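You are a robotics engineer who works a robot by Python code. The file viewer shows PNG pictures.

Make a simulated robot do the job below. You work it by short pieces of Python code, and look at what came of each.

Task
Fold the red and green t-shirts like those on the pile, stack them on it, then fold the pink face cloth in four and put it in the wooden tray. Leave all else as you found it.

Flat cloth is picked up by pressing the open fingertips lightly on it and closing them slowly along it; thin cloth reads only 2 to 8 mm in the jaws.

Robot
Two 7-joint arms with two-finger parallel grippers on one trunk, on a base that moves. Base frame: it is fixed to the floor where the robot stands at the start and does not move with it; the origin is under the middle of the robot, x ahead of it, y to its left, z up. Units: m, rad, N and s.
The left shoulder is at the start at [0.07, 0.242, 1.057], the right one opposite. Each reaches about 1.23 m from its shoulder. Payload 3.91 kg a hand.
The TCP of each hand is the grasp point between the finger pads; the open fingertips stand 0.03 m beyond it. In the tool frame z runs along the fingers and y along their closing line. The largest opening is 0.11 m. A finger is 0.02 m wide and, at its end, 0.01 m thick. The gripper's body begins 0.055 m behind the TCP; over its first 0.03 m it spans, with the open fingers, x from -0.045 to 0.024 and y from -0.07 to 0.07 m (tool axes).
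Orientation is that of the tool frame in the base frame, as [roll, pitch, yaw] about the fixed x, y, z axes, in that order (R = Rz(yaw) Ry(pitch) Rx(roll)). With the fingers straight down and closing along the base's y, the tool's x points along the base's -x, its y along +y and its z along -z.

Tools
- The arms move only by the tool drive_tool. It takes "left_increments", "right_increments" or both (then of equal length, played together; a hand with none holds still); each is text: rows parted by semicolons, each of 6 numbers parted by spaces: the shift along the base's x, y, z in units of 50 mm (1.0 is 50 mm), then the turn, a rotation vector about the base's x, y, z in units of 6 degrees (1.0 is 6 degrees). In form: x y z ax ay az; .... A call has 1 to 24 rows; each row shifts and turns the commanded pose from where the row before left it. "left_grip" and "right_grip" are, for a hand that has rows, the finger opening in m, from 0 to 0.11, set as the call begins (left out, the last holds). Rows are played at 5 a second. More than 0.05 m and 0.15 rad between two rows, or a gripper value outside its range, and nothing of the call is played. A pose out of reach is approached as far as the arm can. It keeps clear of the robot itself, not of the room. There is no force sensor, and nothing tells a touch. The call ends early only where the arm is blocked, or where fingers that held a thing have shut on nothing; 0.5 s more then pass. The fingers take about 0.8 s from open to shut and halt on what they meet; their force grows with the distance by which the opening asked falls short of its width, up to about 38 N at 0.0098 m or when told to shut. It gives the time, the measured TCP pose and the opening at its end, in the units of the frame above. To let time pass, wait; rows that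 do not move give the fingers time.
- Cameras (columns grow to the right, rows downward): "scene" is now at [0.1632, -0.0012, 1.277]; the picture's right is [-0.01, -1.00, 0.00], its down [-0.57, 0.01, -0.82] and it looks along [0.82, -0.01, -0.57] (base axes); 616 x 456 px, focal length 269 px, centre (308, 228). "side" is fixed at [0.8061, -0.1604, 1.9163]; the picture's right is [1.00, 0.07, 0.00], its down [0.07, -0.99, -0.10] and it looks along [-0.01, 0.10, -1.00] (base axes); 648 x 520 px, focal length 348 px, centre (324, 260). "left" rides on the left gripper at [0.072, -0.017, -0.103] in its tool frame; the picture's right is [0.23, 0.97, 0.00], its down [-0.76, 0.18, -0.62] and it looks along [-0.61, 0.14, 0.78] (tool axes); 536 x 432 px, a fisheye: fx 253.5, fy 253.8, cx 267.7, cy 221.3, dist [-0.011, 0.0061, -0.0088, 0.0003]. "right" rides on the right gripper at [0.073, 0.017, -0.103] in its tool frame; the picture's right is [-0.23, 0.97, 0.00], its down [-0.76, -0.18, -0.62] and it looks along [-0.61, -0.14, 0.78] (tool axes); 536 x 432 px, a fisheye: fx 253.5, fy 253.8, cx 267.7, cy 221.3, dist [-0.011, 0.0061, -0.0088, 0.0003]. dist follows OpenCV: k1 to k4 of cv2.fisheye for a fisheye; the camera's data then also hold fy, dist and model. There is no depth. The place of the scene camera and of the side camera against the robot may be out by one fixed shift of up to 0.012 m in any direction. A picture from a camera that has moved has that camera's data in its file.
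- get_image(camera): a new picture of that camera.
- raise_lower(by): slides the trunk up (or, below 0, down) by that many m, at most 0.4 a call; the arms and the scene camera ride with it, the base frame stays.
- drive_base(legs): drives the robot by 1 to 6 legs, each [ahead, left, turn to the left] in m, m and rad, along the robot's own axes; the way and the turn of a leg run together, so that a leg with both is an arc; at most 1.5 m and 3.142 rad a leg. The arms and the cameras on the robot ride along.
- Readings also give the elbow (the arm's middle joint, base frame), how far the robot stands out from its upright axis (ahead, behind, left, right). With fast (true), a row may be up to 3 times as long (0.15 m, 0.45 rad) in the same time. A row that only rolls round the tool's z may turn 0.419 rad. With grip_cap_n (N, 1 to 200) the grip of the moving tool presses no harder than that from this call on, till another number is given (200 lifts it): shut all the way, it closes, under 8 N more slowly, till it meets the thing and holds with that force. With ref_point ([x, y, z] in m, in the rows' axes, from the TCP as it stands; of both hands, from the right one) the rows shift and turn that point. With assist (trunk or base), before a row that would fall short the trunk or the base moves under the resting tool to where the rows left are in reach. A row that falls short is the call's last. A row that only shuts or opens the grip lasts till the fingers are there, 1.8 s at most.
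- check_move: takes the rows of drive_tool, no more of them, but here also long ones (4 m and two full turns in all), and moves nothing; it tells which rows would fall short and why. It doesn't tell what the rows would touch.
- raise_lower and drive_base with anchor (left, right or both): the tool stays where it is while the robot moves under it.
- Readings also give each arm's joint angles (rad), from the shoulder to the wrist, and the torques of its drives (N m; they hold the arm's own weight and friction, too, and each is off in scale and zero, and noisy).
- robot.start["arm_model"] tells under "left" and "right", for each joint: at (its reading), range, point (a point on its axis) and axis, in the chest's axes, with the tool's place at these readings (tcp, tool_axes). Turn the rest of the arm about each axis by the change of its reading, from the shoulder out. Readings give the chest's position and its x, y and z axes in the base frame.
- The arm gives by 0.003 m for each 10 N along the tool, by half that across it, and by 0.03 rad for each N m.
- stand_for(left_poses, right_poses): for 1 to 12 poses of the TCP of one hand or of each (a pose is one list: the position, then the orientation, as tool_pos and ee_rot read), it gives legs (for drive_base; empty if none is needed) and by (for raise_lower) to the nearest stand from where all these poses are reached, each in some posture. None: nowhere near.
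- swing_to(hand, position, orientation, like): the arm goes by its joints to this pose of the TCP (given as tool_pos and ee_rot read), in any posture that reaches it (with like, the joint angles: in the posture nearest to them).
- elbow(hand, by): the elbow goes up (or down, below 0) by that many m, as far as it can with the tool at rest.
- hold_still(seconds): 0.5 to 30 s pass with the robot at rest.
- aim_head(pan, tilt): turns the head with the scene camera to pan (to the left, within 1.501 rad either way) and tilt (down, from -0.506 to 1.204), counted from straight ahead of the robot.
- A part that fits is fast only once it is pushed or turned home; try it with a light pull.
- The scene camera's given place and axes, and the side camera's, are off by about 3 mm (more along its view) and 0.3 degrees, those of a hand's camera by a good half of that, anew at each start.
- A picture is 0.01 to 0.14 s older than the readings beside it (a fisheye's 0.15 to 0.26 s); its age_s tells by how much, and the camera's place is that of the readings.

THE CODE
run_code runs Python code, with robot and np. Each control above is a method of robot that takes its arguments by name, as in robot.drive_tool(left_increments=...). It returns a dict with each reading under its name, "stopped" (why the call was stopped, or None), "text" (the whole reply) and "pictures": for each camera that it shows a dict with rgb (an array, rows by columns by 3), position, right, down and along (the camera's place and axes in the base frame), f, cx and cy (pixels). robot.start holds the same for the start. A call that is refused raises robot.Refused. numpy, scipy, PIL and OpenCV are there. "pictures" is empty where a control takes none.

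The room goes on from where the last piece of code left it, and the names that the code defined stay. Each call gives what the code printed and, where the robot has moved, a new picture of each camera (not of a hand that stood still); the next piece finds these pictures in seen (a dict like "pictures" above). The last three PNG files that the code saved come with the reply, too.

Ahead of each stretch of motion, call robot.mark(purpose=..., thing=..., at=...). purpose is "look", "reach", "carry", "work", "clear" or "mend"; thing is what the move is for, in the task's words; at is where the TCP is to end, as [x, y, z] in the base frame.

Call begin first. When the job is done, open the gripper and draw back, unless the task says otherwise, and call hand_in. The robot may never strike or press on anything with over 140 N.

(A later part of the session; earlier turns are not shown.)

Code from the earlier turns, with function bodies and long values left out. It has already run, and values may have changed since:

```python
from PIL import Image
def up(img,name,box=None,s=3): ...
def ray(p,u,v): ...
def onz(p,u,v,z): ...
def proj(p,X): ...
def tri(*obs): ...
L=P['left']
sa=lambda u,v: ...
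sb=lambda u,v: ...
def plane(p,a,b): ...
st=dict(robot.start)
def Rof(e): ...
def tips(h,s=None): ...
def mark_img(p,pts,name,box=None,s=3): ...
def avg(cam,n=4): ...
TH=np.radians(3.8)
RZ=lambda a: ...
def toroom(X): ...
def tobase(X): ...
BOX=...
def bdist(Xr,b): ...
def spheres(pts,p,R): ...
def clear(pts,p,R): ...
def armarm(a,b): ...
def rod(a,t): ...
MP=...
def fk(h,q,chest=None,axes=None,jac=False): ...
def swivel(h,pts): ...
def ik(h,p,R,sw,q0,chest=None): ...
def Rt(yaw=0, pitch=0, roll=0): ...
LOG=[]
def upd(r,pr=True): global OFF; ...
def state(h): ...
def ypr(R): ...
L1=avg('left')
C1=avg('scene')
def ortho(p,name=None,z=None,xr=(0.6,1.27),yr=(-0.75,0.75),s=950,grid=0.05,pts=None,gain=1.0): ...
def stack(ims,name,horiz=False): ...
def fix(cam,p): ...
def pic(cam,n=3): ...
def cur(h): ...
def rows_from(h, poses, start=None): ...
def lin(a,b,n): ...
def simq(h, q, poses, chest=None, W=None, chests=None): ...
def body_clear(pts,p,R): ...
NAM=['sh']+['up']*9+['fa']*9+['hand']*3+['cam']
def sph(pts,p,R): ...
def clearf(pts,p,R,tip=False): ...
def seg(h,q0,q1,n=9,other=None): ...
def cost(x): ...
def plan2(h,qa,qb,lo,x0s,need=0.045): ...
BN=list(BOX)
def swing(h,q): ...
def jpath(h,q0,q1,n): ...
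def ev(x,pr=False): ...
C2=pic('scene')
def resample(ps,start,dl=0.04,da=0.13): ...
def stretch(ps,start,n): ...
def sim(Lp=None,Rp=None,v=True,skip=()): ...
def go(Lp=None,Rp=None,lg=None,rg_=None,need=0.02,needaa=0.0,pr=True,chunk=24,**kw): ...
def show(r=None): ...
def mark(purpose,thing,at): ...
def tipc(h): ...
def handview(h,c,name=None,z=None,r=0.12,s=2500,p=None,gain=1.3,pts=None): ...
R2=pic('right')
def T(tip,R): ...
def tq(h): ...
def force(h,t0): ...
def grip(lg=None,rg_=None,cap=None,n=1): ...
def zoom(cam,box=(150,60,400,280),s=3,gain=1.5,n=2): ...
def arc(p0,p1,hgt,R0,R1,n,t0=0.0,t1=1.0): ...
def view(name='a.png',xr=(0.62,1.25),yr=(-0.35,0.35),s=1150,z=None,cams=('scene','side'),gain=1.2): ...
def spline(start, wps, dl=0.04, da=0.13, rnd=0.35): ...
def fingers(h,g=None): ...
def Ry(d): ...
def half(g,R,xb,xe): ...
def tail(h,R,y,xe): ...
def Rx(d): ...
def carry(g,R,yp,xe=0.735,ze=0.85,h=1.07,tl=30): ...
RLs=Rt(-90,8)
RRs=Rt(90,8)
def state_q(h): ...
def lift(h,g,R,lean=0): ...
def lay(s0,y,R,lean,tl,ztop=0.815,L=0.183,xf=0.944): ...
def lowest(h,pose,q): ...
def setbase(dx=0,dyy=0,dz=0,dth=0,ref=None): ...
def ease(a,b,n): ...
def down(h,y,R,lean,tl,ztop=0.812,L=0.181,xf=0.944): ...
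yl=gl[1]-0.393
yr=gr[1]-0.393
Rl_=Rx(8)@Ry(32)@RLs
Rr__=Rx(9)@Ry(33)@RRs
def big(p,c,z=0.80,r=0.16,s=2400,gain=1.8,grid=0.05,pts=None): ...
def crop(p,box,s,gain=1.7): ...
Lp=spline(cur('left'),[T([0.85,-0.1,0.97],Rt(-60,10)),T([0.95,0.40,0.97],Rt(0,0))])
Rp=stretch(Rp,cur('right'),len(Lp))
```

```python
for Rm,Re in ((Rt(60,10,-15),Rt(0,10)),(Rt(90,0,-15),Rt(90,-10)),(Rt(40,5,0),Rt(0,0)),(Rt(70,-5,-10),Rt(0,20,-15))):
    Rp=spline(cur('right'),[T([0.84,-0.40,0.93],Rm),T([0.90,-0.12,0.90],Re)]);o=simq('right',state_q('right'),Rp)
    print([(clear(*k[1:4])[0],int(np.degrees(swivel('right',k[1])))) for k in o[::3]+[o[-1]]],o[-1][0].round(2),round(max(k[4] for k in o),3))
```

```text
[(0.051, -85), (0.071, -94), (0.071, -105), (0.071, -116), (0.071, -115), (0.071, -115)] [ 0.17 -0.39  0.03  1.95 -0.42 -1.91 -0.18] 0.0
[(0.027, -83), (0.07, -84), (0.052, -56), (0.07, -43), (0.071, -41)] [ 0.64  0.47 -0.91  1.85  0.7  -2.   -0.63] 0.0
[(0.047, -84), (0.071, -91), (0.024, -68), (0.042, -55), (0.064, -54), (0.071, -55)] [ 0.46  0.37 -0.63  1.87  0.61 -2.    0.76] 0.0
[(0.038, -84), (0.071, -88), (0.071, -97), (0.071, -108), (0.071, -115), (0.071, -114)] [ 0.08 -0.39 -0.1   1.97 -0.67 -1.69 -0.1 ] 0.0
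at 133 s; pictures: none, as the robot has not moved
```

```python
mark('reach','green t-shirt',[0.95,0.40,0.99])
r=upd(robot.elbow(hand='left',by=-0.15),False)
Lp=spline(cur('left'),[T([0.85,-0.1,0.97],Rt(-60,10)),T([0.97,0.41,0.95],Rt(0,0))])
Rp=spline(cur('right'),[T([0.82,-0.44,0.92],Rt(90,5,-20)),T([0.90,-0.36,0.91],Rt(90,0,-15))]);Rp=stretch(Rp,cur('right'),10)
sim(Lp,Rp)
r=go(Lp,Rp,lg=0.05)
Ln=pic('left',4)
crop(Ln,(60,0,480,300),3.5,1.5).save('a.png')
view('b.png',z=0.825,xr=(0.65,1.05),yr=(-0.65,-0.15),s=1500)
```

```text
left n 20 clear (np.float64(0.065), 'shelf', 'fa', 13) err 0.000 q [ 0.44  0.61 -0.25  1.72  0.73 -1.98  0.32] elb [0.51 0.53 1.01] sw -50
right n 20 clear (np.float64(0.023), 'rjamb', 'up', 1) err 0.000 q [ 0.16  0.11  0.13  2.01  0.13 -1.93 -1.65] elb [ 0.41 -0.32  0.87] sw -85
armarm (0.106, 'hand', 'hand', 0)
t 139.3 base [0.2217, 0.0104, 0.064] chest 1.3918
left [0.9709 0.4095 0.9795] ypr [-0.  0.  0.] gap 0.0504 elb [0.52 0.62 1.09] sw -30 (0.029, 'lwall', 'up') q [ 0.57  0.84 -0.58  1.74  0.98 -1.78  0.52] tq [26.56, 32.24, 15.51, 10.68]
right [ 0.8924 -0.3606  0.9378] ypr [ 90.  -0. -15.] gap 0.0405 elb [ 0.41 -0.32  0.87] sw -84 (0.079, 'rjamb', 'sh') q [ 0.16  0.12  0.14  2.02  0.14 -1.92 -1.65] tq [25.61, 3.88, -1.1, 13.91]
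armarm (0.345, 'sh', 'sh')
at 139 s; pictures: scene, right, left, side, a.png, b.png
```

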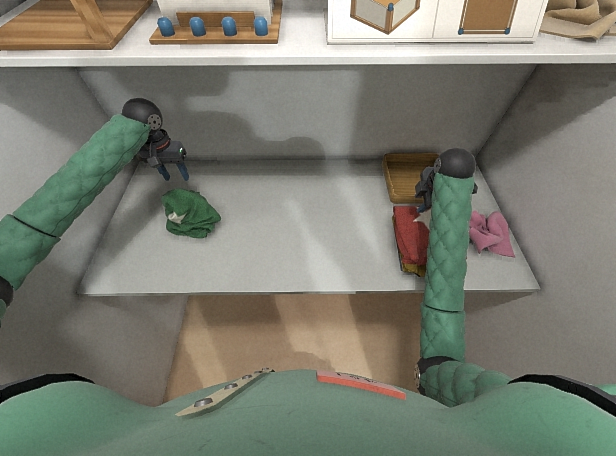

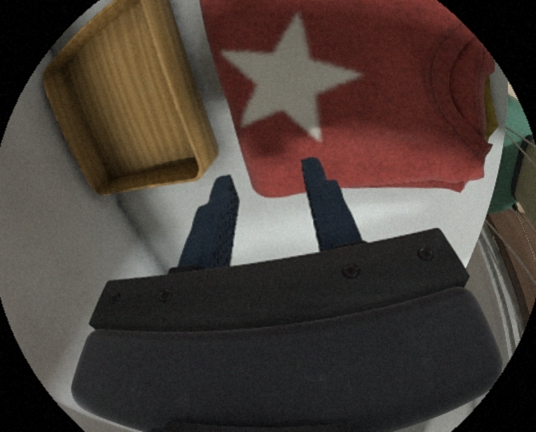

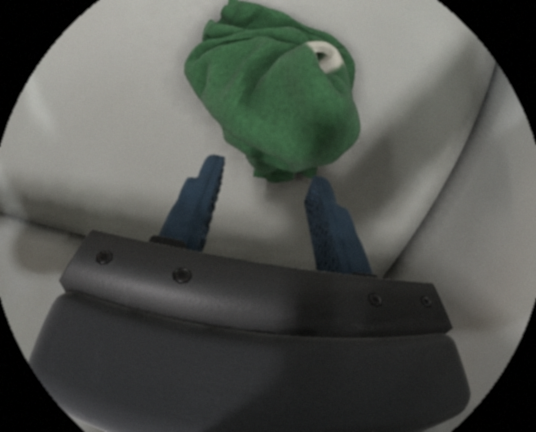

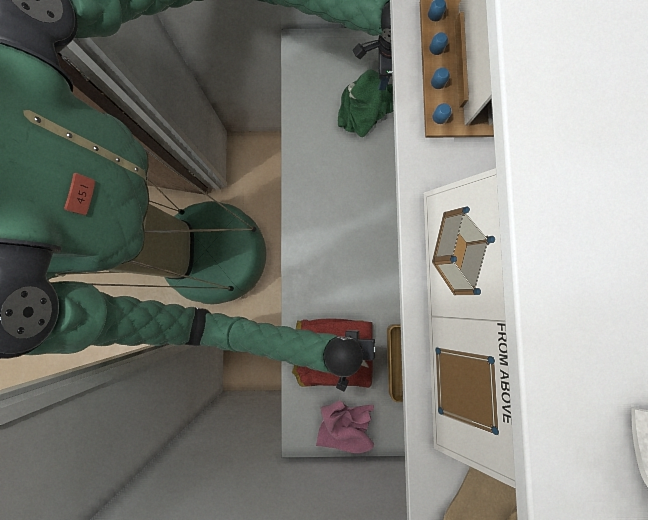

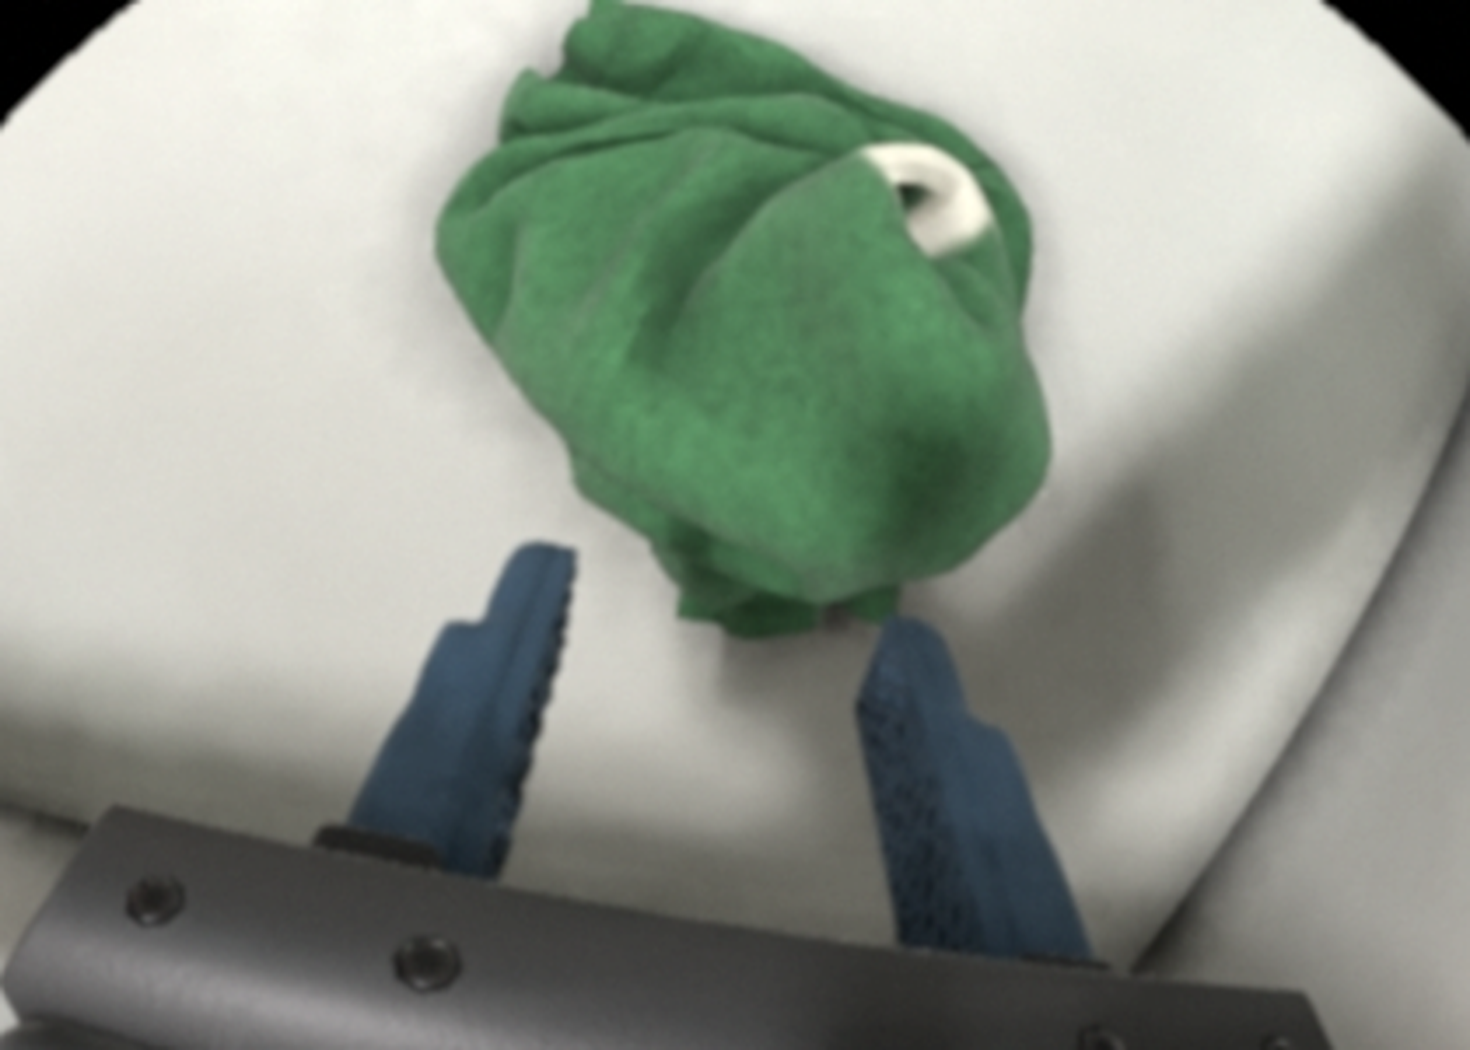

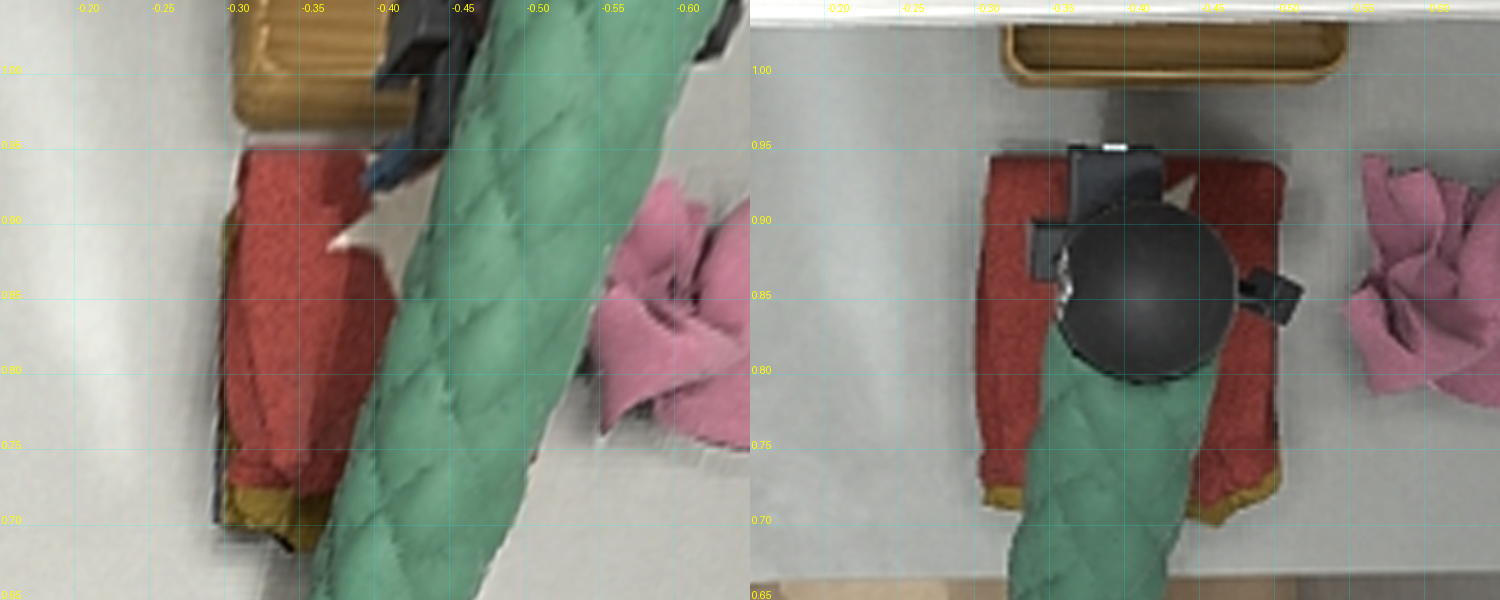

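```python
stack([crop(L1,(480,60,536,200),6,1.8),crop(L,(455,155,536,285),6.4,1.8),big(Ln,(1.0,0.44),z=0.795,r=0.1,s=3200,gain=1.8,grid=0.02)],'a.png',True)
for l in LOG[-3:]: print(l['time_s'],l['left_joint angles'],l['left_elbow'])
```

```text
132.0 [1.07, -0.052, -1.775, 1.808, 0.503, -1.698, 0.246] [0.744, 0.221, 1.128]
134.1 [0.705, -0.033, -1.468, 1.805, 0.148, -1.824, -0.134] [0.628, 0.223, 0.985]
139.3 [0.574, 0.84, -0.578, 1.742, 0.983, -1.775, 0.515] [0.476, 0.657, 1.093]
at 139 s; pictures: a.png
```

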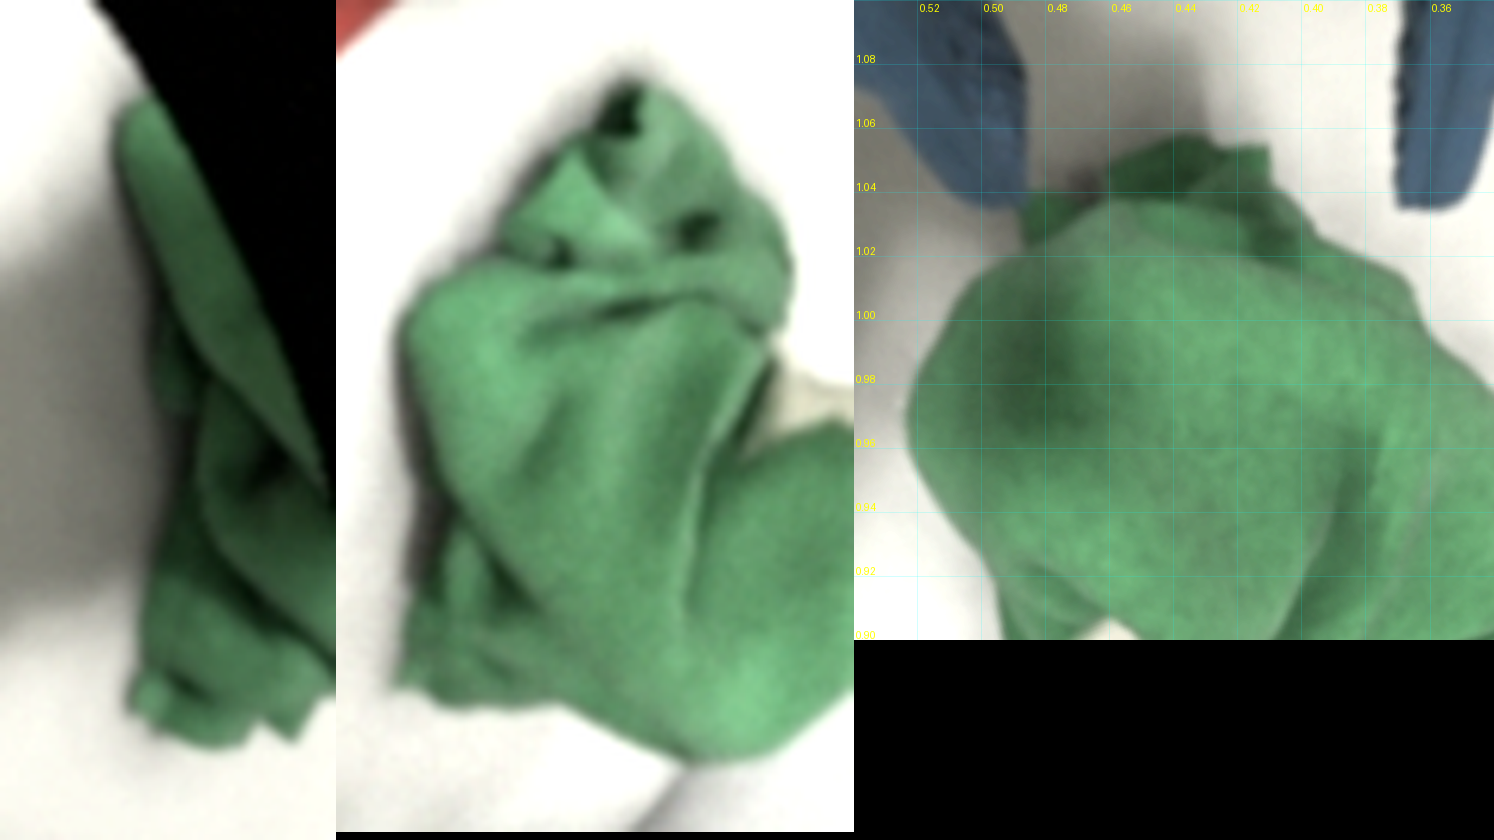

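```python
def sim(Lp=None,Rp=None,v=True,q0=None):
    n=max(len(Lp or []),len(Rp or []));res={};worst=9
    for h,ps in(('left',Lp),('right',Rp)):
        if ps:
            ps=list(ps)+[ps[-1]]*(n-len(ps));o=simq(h,(q0 or {}).get(h,st[h+'_joint angles']),ps);res[h]=[k[1:4] for k in o]
            m=(9,)
            for i,k in enumerate(o):
                D=clearf(*k[1:4]);a,c=np.unravel_index(D.argmin(),D.shape)
                if D[a,c]<m[0]:m=(round(float(D[a,c]),3),BN[a],NAM[c],i)
            Q=np.array([k[0] for k in o]);rgm=MP[h][5];lim=np.minimum(Q-rgm[:,0],rgm[:,1]-Q).min(0)
            bc=min(body_clear(*k[1:4]) for k in o[::2])
            er=max(k[4] for k in o);worst=min(worst,m[0],9 if er<0.01 else -1)
            SIMQ[h]=o
            if v or lim.min()<0.02: print(h,'n',n,'clear',m,'body %.2f'%bc,'err %.3f'%er,'lim q%d %.2f'%(lim.argmin()+1,lim.min()),'q',o[-1][0].round(2),'elb',toroom(o[-1][1][3]).round(2),'sw %.0f'%np.degrees(swivel(h,o[-1][1])))
        else: res[h]=[state(h)]*n
    aa=min((armarm(a,c)+(i,) for i,(a,c) in enumerate(zip(res['left'],res['right']))),key=lambda x:x[0])
    if v: print('armarm',aa)
    return worst,aa[0]
SIMQ={}
def qsw(h,sw,pose=None,q=None):
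    pose=pose or cur(h)
    q,e=ik(h,tobase(pose[0]),RZ(TH)@pose[1],np.radians(sw),state_q(h) if q is None else q)
    print('  qsw',h,sw,'err %.3f'%e,'elb',toroom(fk(h,q)[2][3]).round(2));return q
for Rg in (Rt(-60,15),Rt(-90,0),Rt(0,15),Rt(-90,0,15)):
    Lp=spline(cur('left'),[T([0.865,0.345,0.88],Rg),T([0.86,0.345,0.79],Rg)])
    sim(Lp);sim(Lp,q0={'left':qsw('left',-45)})
```

```text
left n 10 clear (-0.023, 'lwall', 'up', 7) body 0.29 err 0.000 lim q6 0.27 q [ 0.29  0.96 -0.68  1.87  1.02 -1.24 -0.43] elb [0.41 0.67 1.08] sw -18
armarm (0.345, 'sh', 'sh', 0)
  qsw left -45 err 0.000 elb [0.51 0.57 1.02]
left n 10 clear (0.015, 'ljamb', 'up', 9) body 0.25 err 0.000 lim q6 0.12 q [ 0.14  0.81 -0.43  1.87  0.92 -1.39 -0.54] elb [0.38 0.62 1.01] sw -31
armarm (0.345, 'sh', 'sh', 0)
left n 14 clear (-0.011, 'lwall', 'up', 11) body 0.29 err 0.000 lim q6 0.24 q [ 0.47  0.93 -0.89  1.85  0.94 -1.46 -0.83] elb [0.47 0.65 1.1 ] sw -16
armarm (0.345, 'sh', 'sh', 0)
  qsw left -45 err 0.000 elb [0.51 0.57 1.02]
left n 14 clear (0.019, 'lwall', 'up', 11) body 0.25 err 0.000 lim q6 0.09 q [ 0.34  0.85 -0.68  1.85  0.86 -1.56 -0.92] elb [0.44 0.63 1.05] sw -25
armarm (0.345, 'sh', 'sh', 0)
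left n 6 clear (0.004, 'lwall', 'up', 3) body 0.29 err 0.000 lim q6 0.30 q [ 0.2   0.87 -0.61  1.95  0.65 -1.36  0.7 ] elb [0.39 0.64 1.04] sw -25
armarm (0.345, 'sh', 'sh', 0)
  qsw left -45 err 0.000 elb [0.51 0.57 1.02]
left n 6 clear (0.011, 'ljamb', 'up', 5) body 0.24 err 0.000 lim q6 0.14 q [ 0.06  0.67 -0.34  1.95  0.53 -1.5   0.49] elb [0.35 0.56 0.96] sw -41
armarm (0.345, 'sh', 'sh', 0)
left n 14 clear (-0.033, 'lwall', 'up', 11) body 0.29 err 0.000 lim q6 0.25 q [ 0.41  1.   -0.92  1.95  0.73 -1.24 -0.72] elb [0.44 0.68 1.11] sw -12
armarm (0.345, 'sh', 'sh', 0)
  qsw left -45 err 0.000 elb [0.51 0.57 1.02]
left n 14 clear (-0.007, 'lwall', 'up', 11) body 0.25 err 0.000 lim q6 0.10 q [ 0.26  0.92 -0.7   1.95  0.68 -1.32 -0.82] elb [0.4  0.65 1.06] sw -21
armarm (0.345, 'sh', 'sh', 0)
at 139 s; pictures: none, as the robot has not moved
```

```python
Lp=spline(cur('left'),[T([1.07,0.425,0.88],Rt(0,-12))])
sim(Lp)
r=go(Lp,None)
Ln=pic('left',4)
stack([crop(Ln,(110,0,430,260),2.8,1.8),big(Ln,(1.01,0.44),z=0.795,r=0.11,s=3200,gain=1.8,grid=0.02)],'a.png',True)
```

```text
left n 4 clear (0.048, 'lwall', 'up', 0) body 0.25 err 0.000 lim q6 0.17 q [ 0.78  0.65 -0.7   1.24  0.96 -1.84  0.31] elb [0.62 0.54 1.1 ] sw -34
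armarm (0.345, 'sh', 'sh', 0)
t 140.7 base [0.2217, 0.0103, 0.064] chest 1.3918
left [1.0749 0.4246 0.9096] ypr [ -0. -12.  -0.] gap 0.0504 elb [0.62 0.54 1.09] sw -34 (0.074, 'back', 'fa') q [ 0.77  0.65 -0.69  1.26  0.96 -1.83  0.3 ] tq [34.29, 23.49, 13.11, 11.4]
right [ 0.8922 -0.36    0.9389] ypr [ 90.  -0. -15.] gap 0.0405 elb [ 0.41 -0.32  0.87] sw -84 (0.079, 'rjamb', 'sh') q [ 0.15  0.12  0.14  2.02  0.14 -1.92 -1.65] tq [25.49, 3.43, -0.63, 13.62]
armarm (0.345, 'sh', 'sh')
at 141 s; pictures: scene, left, side, a.png
```

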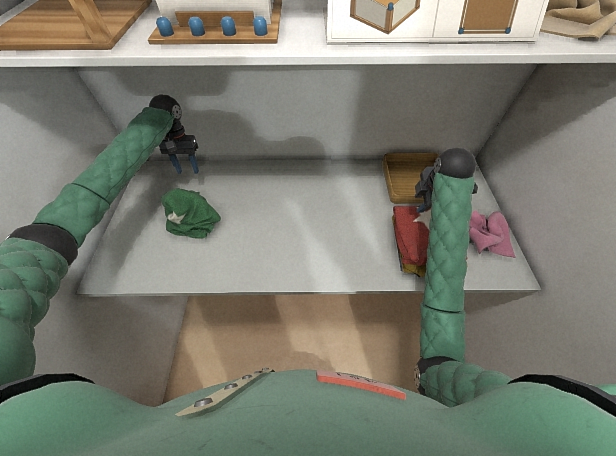

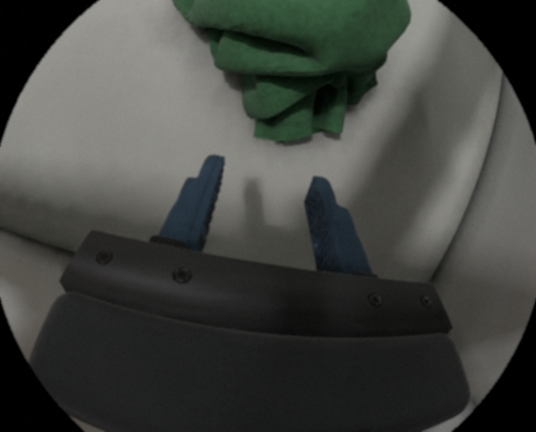

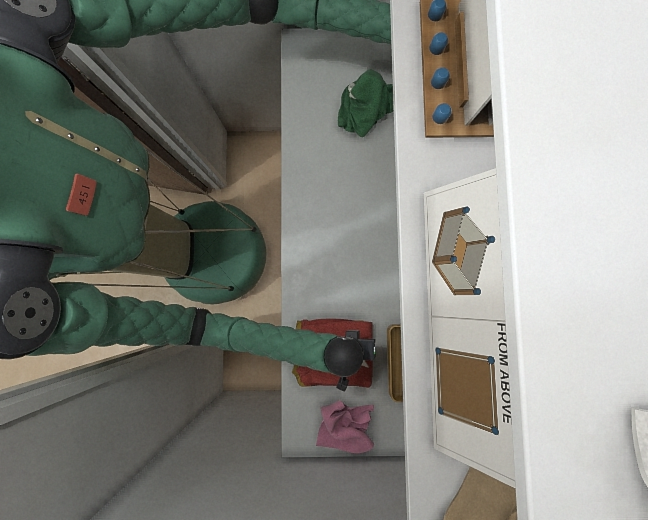

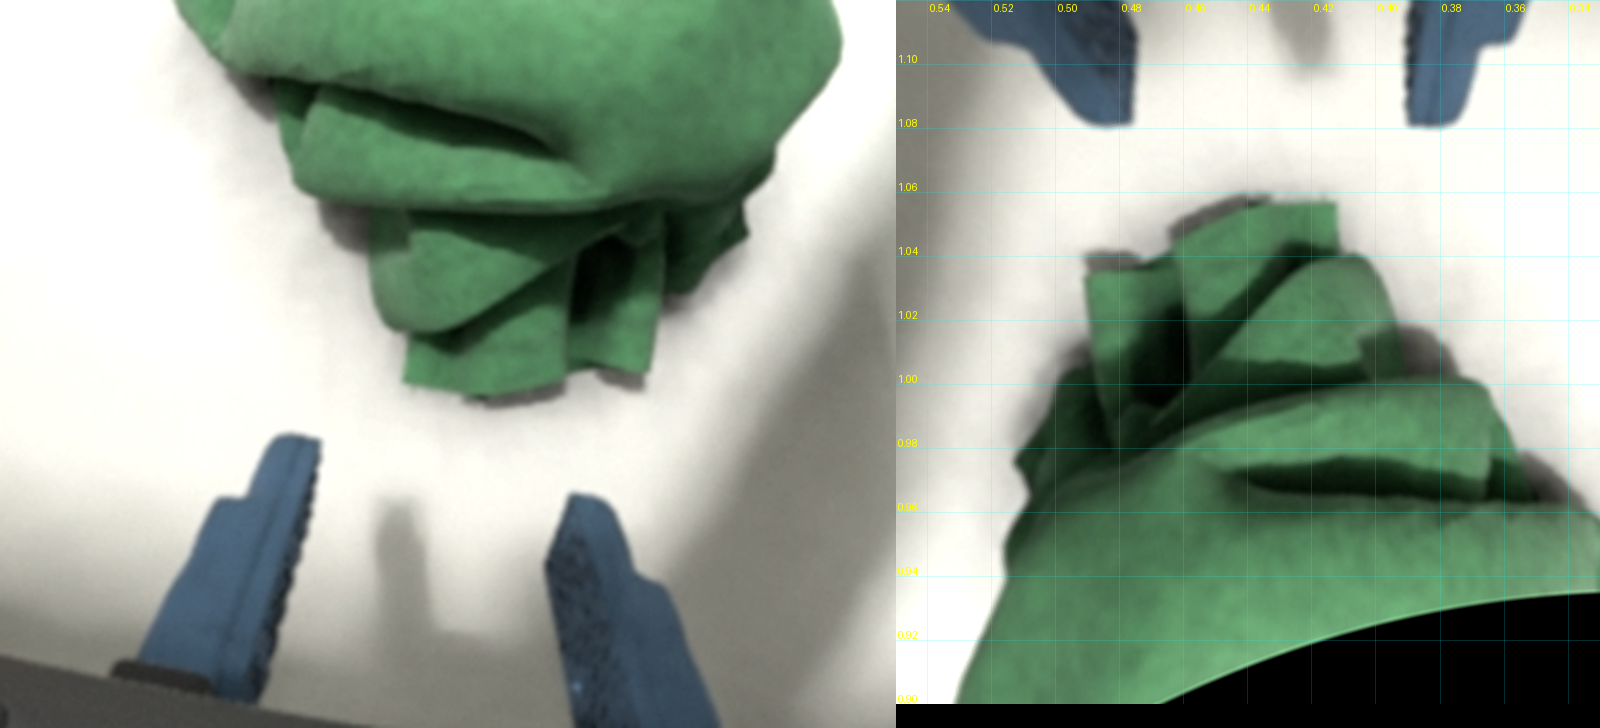

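```python
Rg=Rt(0,-5);g=np.array([1.047,0.427,0.7825])
mark('reach','green t-shirt',T(g,Rg)[0])
r=go(spline(cur('left'),[T(g+[0.004,0,0.03],Rg),T(g+[0.002,0,0.008],Rg)],dl=0.025),None,lg=0.042,pr=False)
t0=tq('left')
r=go([T(g,Rg)],None,pr=False,need=0.01);print(tipc('left').round(4),force('left',t0))
r=grip(0.0,None,cap=12,n=1)
zoom('left',(110,0,430,260),3,1.8).save('a.png')
for Re in (Rt(0,10,-70),Rt(0,20,-45),Rt(-60,50,0)):
    Lp=spline(cur('left'),[T([1.02,0.38,0.92],Rt(0,10,-10)),T([0.88,0.2,1.02],Rt(0,20,-30)),T([0.76,0.1,1.15],Re),T([0.74,0.08,1.42],Re)])
    sim(Lp)
```

```text
[1.0466 0.4276 0.7832] [-5.1 -0.   3.3]
t 145.5 gaps 0.0051 0.0405 None
left n 21 clear (0.034, 'ljamb', 'up', 12) body 0.21 err 0.000 lim q4 0.11 q [ 0.74  0.61 -0.2   2.39  1.78 -1.34  1.28] elb [0.62 0.54 1.09] sw -55
armarm (0.345, 'sh', 'sh', 0)
left n 21 clear (0.042, 'ljamb', 'up', 9) body 0.18 err 0.000 lim q4 0.03 q [ 0.98  0.58 -0.32  2.43  1.59 -1.71  1.37] elb [0.69 0.52 1.17] sw -52
armarm (0.345, 'sh', 'sh', 0)
left n 22 clear (0.03, 'lwall', 'up', 14) body 0.20 err 0.023 lim q4 0.01 q [ 1.02  0.64 -0.38  2.49  1.47 -1.67  0.46] elb [0.68 0.55 1.19] sw -47
armarm (0.345, 'sh', 'sh', 0)
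at 146 s; pictures: scene, left, side, a.png
```

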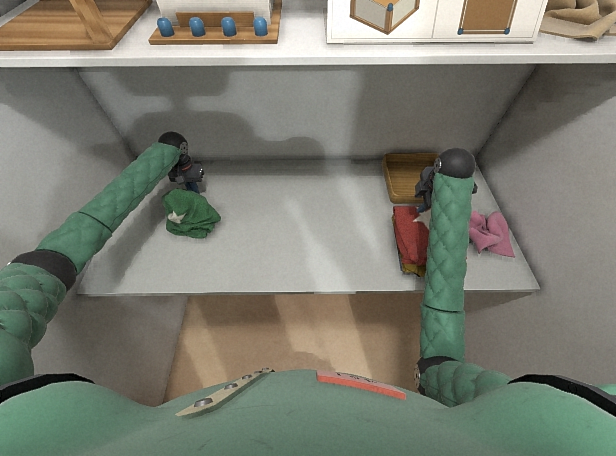

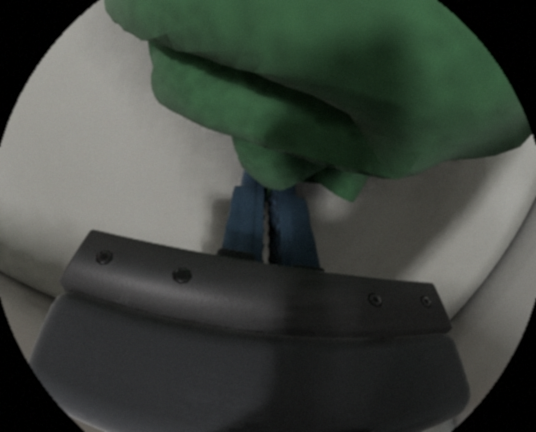

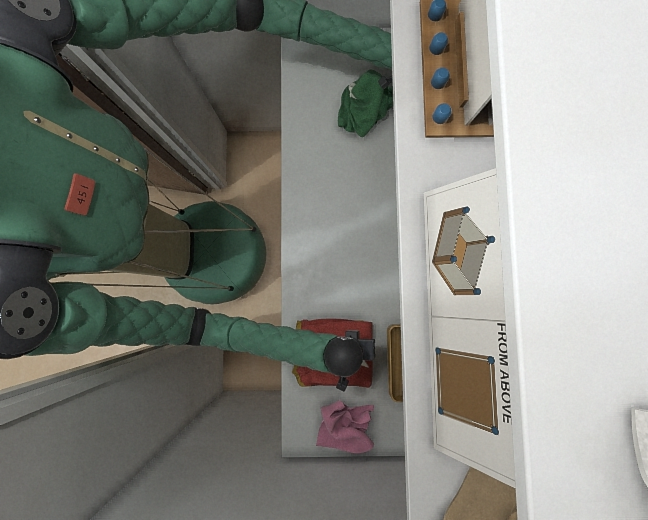

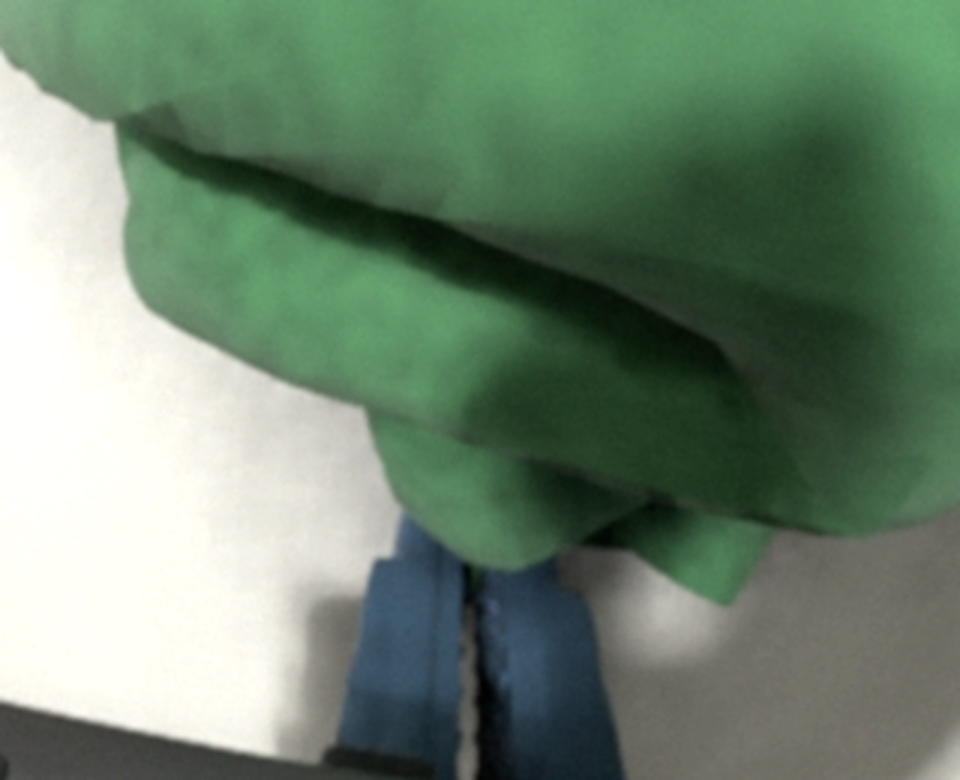

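```python
Re=Rt(0,0,-60)
Lp=spline(cur('left'),[T([1.05,0.41,0.93],Rt(0,0,-5)),T([0.95,0.22,1.02],Rt(0,10,-25)),T([0.78,0.05,1.08],Rt(0,5,-45)),T([0.77,0.0,1.40],Re)],dl=0.04)
sim(Lp)
mark('work','green t-shirt',Lp[-1][0])
r=go(Lp,None,grip_cap_n=30)
```

```text
left n 23 clear (0.027, 'shelf', 'fa', 9) body 0.17 err 0.000 lim q4 0.18 q [ 0.83  0.33 -0.31  2.3   1.59 -1.65  1.5 ] elb [0.69 0.4  1.07] sw -63
armarm (0.345, 'sh', 'sh', 0)
t 151.4 base [0.2217, 0.0103, 0.064] chest 1.3925
left [0.7709 0.0262 1.4151] ypr [  0.   0. -60.] gap 0.0044 elb [0.69 0.41 1.07] sw -63 (0.091, 'ljamb', 'sh') q [ 0.82  0.35 -0.31  2.32  1.59 -1.64  1.49] tq [29.07, 5.69, 5.65, 4.49]
right [ 0.8929 -0.3612  0.9378] ypr [ 90.   0. -15.] gap 0.0405 elb [ 0.41 -0.32  0.87] sw -84 (0.076, 'rjamb', 'sh') q [ 0.16  0.12  0.14  2.02  0.14 -1.92 -1.65] tq [26.08, 3.74, -0.34, 14.03]
armarm (0.345, 'sh', 'sh')
at 152 s; pictures: scene, left, side
```

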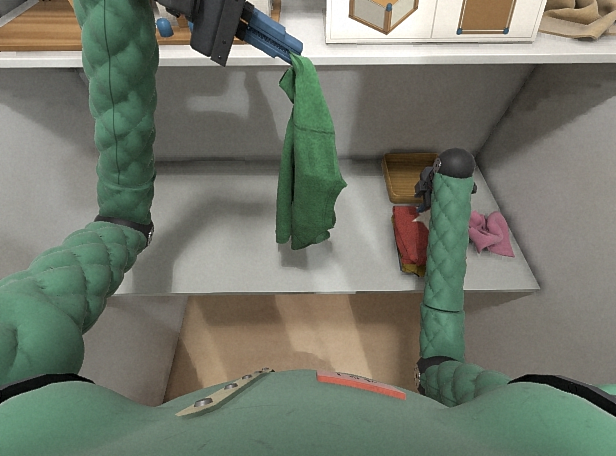

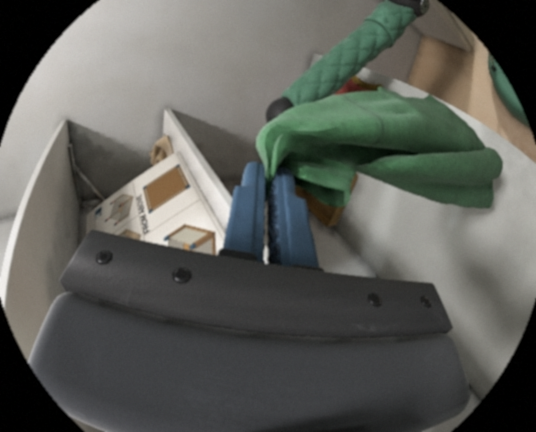

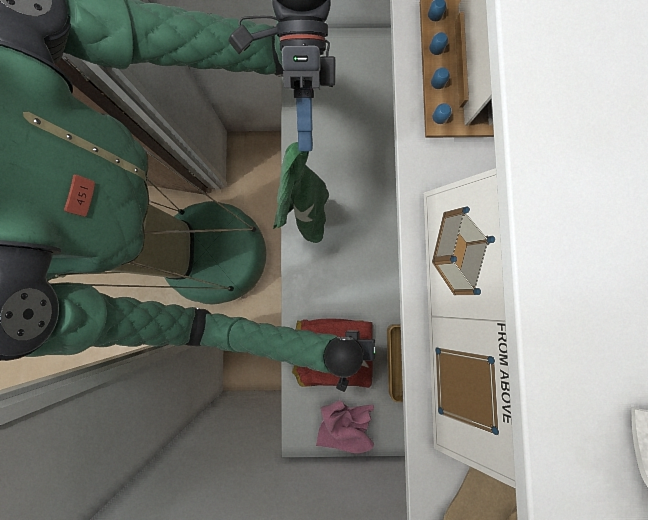

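```python
Cn=pic('scene',5);Sn=pic('side',5);Ln=pic('left',4)
stack([crop(Cn,(255,35,365,265),4.5,1.6),crop(Sn,(262,130,345,255),8,1.8)],'a.png',True)
crop(Ln,(240,60,520,230),5,1.3).save('b.png')
```

```text
at 154 s; pictures: a.png, b.png
```

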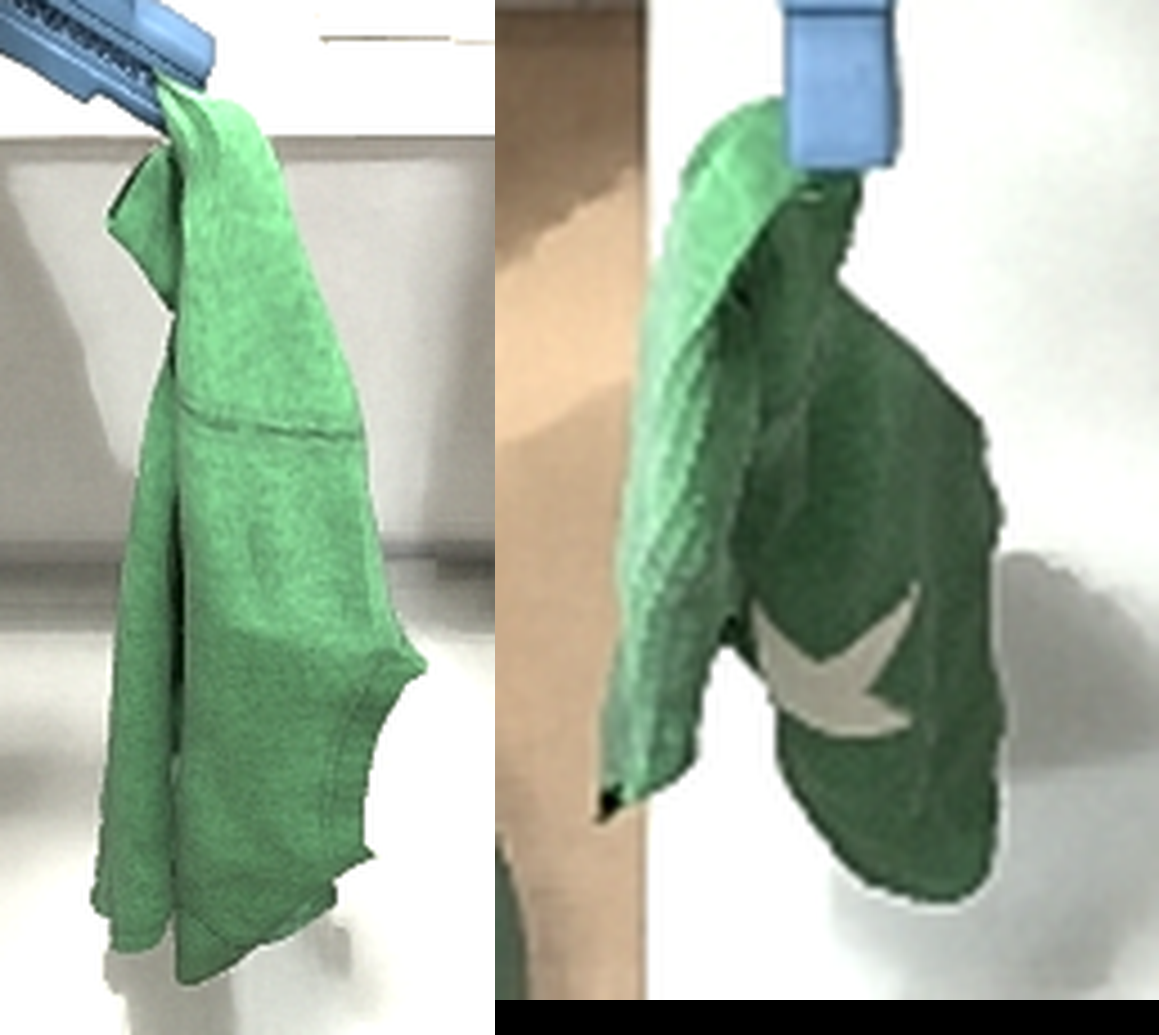

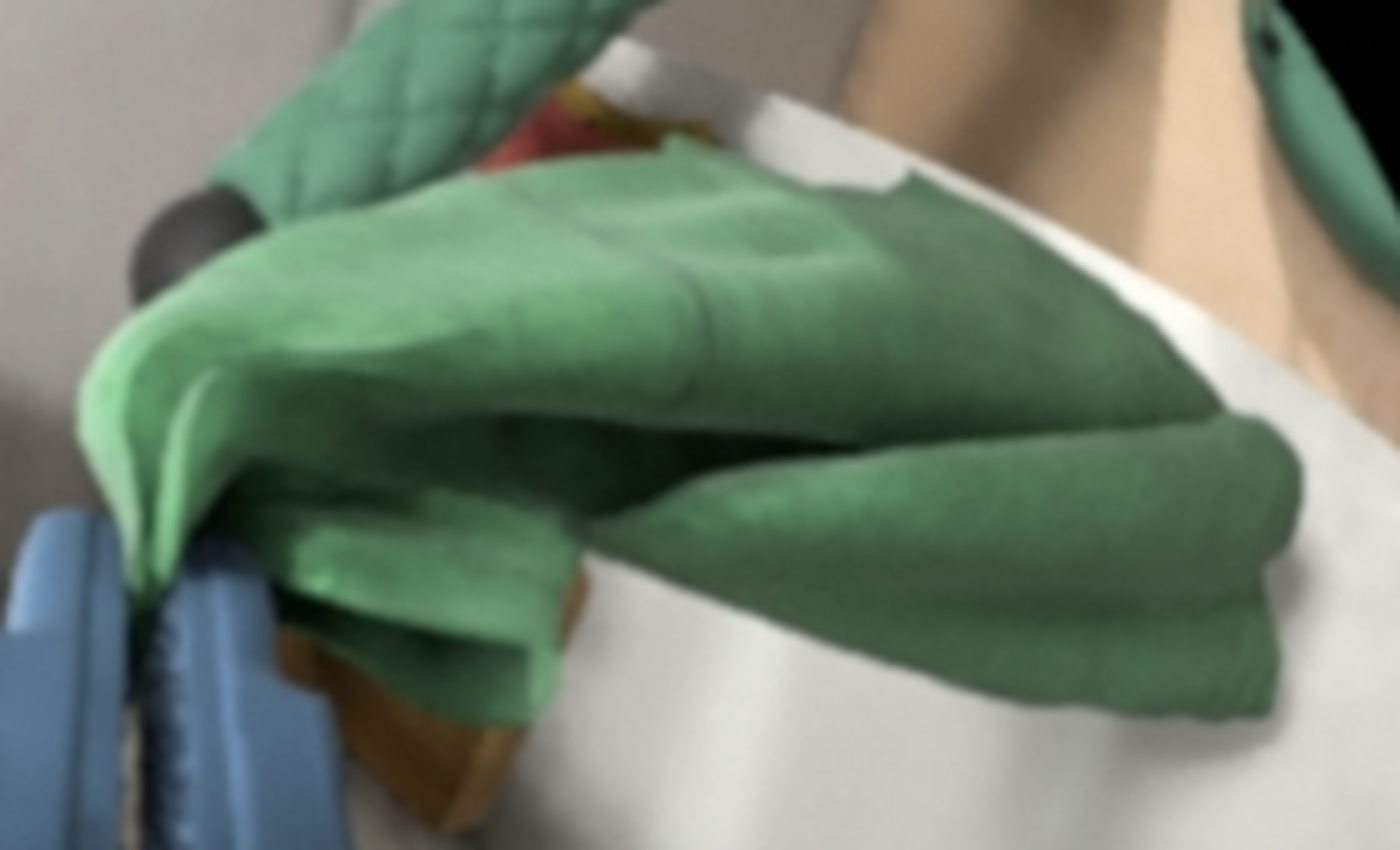

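```python
def tr(*o):
    X,e=tri(*o);return toroom(X).round(3),e
print('neck up',tr((Cn,349.3,182.5),(Ln,373.4,87.5),(Sn,274.6,232.5)))
print('neck low',tr((Cn,337.5,224.7),(Ln,422,93.6)))
print('seam up',tr((Cn,335,131.5),(Ln,336,95)))
up(np.clip(Cn['rgb']*1.7,0,255).astype(np.uint8),'a.png',(270,170,360,260),11)
Rn=pic('right');print(tipc('left'))
for z in (0.90,0.95,1.0,1.05): print(z,toroom(onz(Cn,310,247,z)).round(3),toroom(onz(Cn,295,253,z)).round(3))
```

```text
neck up (array([ 0.702, -0.093,  1.208]), [0.005, 0.0039, 0.0082])
neck low (array([ 0.682, -0.076,  1.103]), [0.0008, 0.0008])
seam up (array([ 0.722, -0.055,  1.307]), [0.0001, 0.0001])
[7.71119804e-01 2.84417790e-04 1.39992910e+00]
0.9 [ 0.741 -0.018  0.9  ] [0.721 0.025 0.9  ]
0.95 [ 0.713 -0.017  0.95 ] [0.695 0.023 0.95 ]
1.0 [ 0.685 -0.017  1.   ] [0.668 0.02  1.   ]
1.05 [ 0.657 -0.016  1.05 ] [0.641 0.017 1.05 ]
at 154 s; pictures: a.png
```

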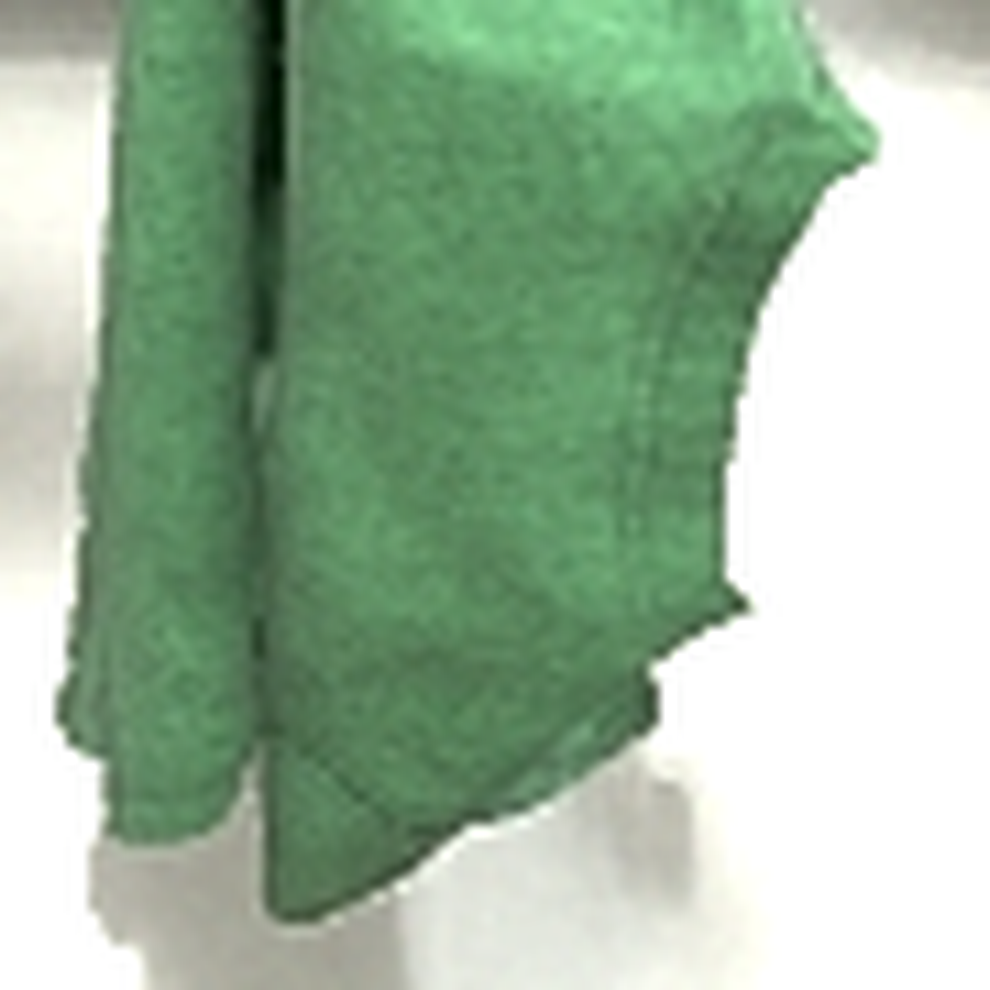

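```python
Lg=T([0.80,0.10,1.38],RZ(np.radians(15))@Rt(0,0,-60))
Rg=T([0.71,-0.10,1.03],RZ(np.radians(-5))@Rx(80)@Rt(90,0))
Lp=ease(cur('left'),Lg,14)
Rp=spline(cur('right'),[T([0.84,-0.25,0.98],Rx(25)@Rt(90,0)),Rg])
sim(Lp,Rp)
for sw in (-70,-55): sim(Lp,Rp,q0={'right':qsw('right',sw)})
```

```text
left n 14 clear (0.089, 'shelf', 'hand', 12) body 0.18 err 0.000 lim q4 0.15 q [ 0.7   0.49 -0.14  2.36  1.53 -1.63  1.53] elb [0.63 0.49 1.05] sw -62
right n 14 clear (0.051, 'rjamb', 'up', 8) body -0.01 err 0.000 lim q6 0.01 q [-0.15 -0.08  0.19  2.26  1.43 -1.78 -1.06] elb [ 0.25 -0.21  0.85] sw -94
armarm (0.345, 'sh', 'sh', 0)
  qsw right -70 err 0.000 elb [ 0.4  -0.42  0.89]
left n 14 clear (0.089, 'shelf', 'hand', 12) body 0.18 err 0.000 lim q4 0.15 q [ 0.7   0.49 -0.14  2.36  1.53 -1.63  1.53] elb [0.63 0.49 1.05] sw -62
right n 14 clear (0.051, 'rjamb', 'up', 8) body -0.01 err 0.000 lim q6 0.01 q [-0.15 -0.08  0.19  2.26  1.43 -1.78 -1.06] elb [ 0.25 -0.21  0.85] sw -94
armarm (0.345, 'sh', 'sh', 0)
  qsw right -55 err 0.000 elb [ 0.4  -0.52  0.94]
left n 14 clear (0.089, 'shelf', 'hand', 12) body 0.18 err 0.000 lim q4 0.15 q [ 0.7   0.49 -0.14  2.36  1.53 -1.63  1.53] elb [0.63 0.49 1.05] sw -62
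right n 14 clear (0.039, 'rjamb', 'up', 0) body -0.00 err 0.000 lim q6 0.01 q [-0.15 -0.08  0.19  2.26  1.44 -1.78 -1.06] elb [ 0.25 -0.22  0.85] sw -94
armarm (0.345, 'sh', 'sh', 0)
at 154 s; pictures: none, as the robot has not moved
```

```python
def Rdir(z,xhint):
    z=np.array(z,float);z/=np.linalg.norm(z);x=np.array(xhint,float);x-=z*(x@z);x/=np.linalg.norm(x);return np.stack([x,np.cross(z,x),z],1)
for yy,yaw in ((0.10,0),(0.18,0),(0.18,10)):
    Lg=T([0.81,yy,1.38],RZ(np.radians(yaw))@Rt(0,0,-60));Lp=ease(cur('left'),Lg,14)
    zd=RZ(np.radians(yaw))@np.array([0.35,0.93,-0.2]);gp=np.array([0.81,yy,1.38])+RZ(np.radians(yaw))@[-0.094,-0.02,-0.36]
    Rg=T(gp-0.12*zd,Rdir(zd,[0,0,-1]))
    Rp=spline(cur('right'),[T([0.88,-0.22,0.97],Rx(30)@Ry(25)@Rt(90,0)),Rg])
    print(yy,yaw);sim(Lp,Rp);sim(None,Rp,q0={'right':qsw('right',-58)})
```

```text
0.1 0
left n 14 clear (0.053, 'shelf', 'fa', 13) body 0.18 err 0.000 lim q4 0.20 q [ 0.73  0.46 -0.15  2.24  1.73 -1.69  1.33] elb [0.64 0.47 1.06] sw -64
right n 14 clear (0.076, 'rjamb', 'sh', 0) body -0.06 err 0.000 lim q2 0.01 q [-0.32 -0.39  0.15  2.45  1.07 -1.73 -1.13] elb [ 0.17 -0.05  0.9 ] sw -116
armarm (0.321, 'sh', 'up', 9)
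  qsw right -58 err 0.000 elb [ 0.4  -0.5   0.92]
right n 11 clear (0.037, 'rjamb', 'up', 5) body -0.06 err 0.000 lim q4 0.07 q [-0.34 -0.17  0.04  2.45  1.14 -1.52 -1.02] elb [ 0.15 -0.16  0.88] sw -102
armarm (0.345, 'sh', 'sh', 0)
0.18 0
left n 14 clear (0.053, 'shelf', 'fa', 13) body 0.18 err 0.000 lim q4 0.20 q [ 0.68  0.54 -0.01  2.2   1.84 -1.75  1.25] elb [0.61 0.51 1.06] sw -65
right n 14 clear (0.076, 'rjamb', 'sh', 0) body -0.06 err 0.000 lim q2 0.01 q [-0.38 -0.39 -0.07  2.42  0.92 -1.58 -1.13] elb [ 0.14 -0.04  0.92] sw -121
armarm (0.318, 'sh', 'up', 12)
  qsw right -58 err 0.000 elb [ 0.4  -0.5   0.92]
right n 13 clear (0.039, 'rjamb', 'up', 0) body -0.06 err 0.000 lim q4 0.09 q [-0.36 -0.22 -0.15  2.42  0.97 -1.43 -1.02] elb [ 0.14 -0.13  0.89] sw -110
armarm (0.305, 'up', 'hand', 12)
0.18 10
left n 14 clear (0.073, 'shelf', 'hand', 13) body 0.18 err 0.000 lim q4 0.20 q [ 0.65  0.56  0.01  2.28  1.72 -1.69  1.36] elb [0.6  0.52 1.05] sw -64
right n 14 clear (0.076, 'rjamb', 'sh', 0) body -0.06 err 0.000 lim q2 0.01 q [-0.22 -0.39  0.05  2.34  1.04 -1.8  -1.12] elb [ 0.21 -0.05  0.9 ] sw -118
armarm (0.319, 'sh', 'up', 11)
  qsw right -58 err 0.000 elb [ 0.4  -0.5   0.92]
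right n 12 clear (0.039, 'rjamb', 'up', 0) body -0.03 err 0.000 lim q4 0.17 q [-0.22 -0.17 -0.07  2.34  1.14 -1.59 -1.01] elb [ 0.21 -0.16  0.87] sw -103
armarm (0.331, 'hand', 'hand', 11)
at 154 s; pictures: none, as the robot has not moved
```

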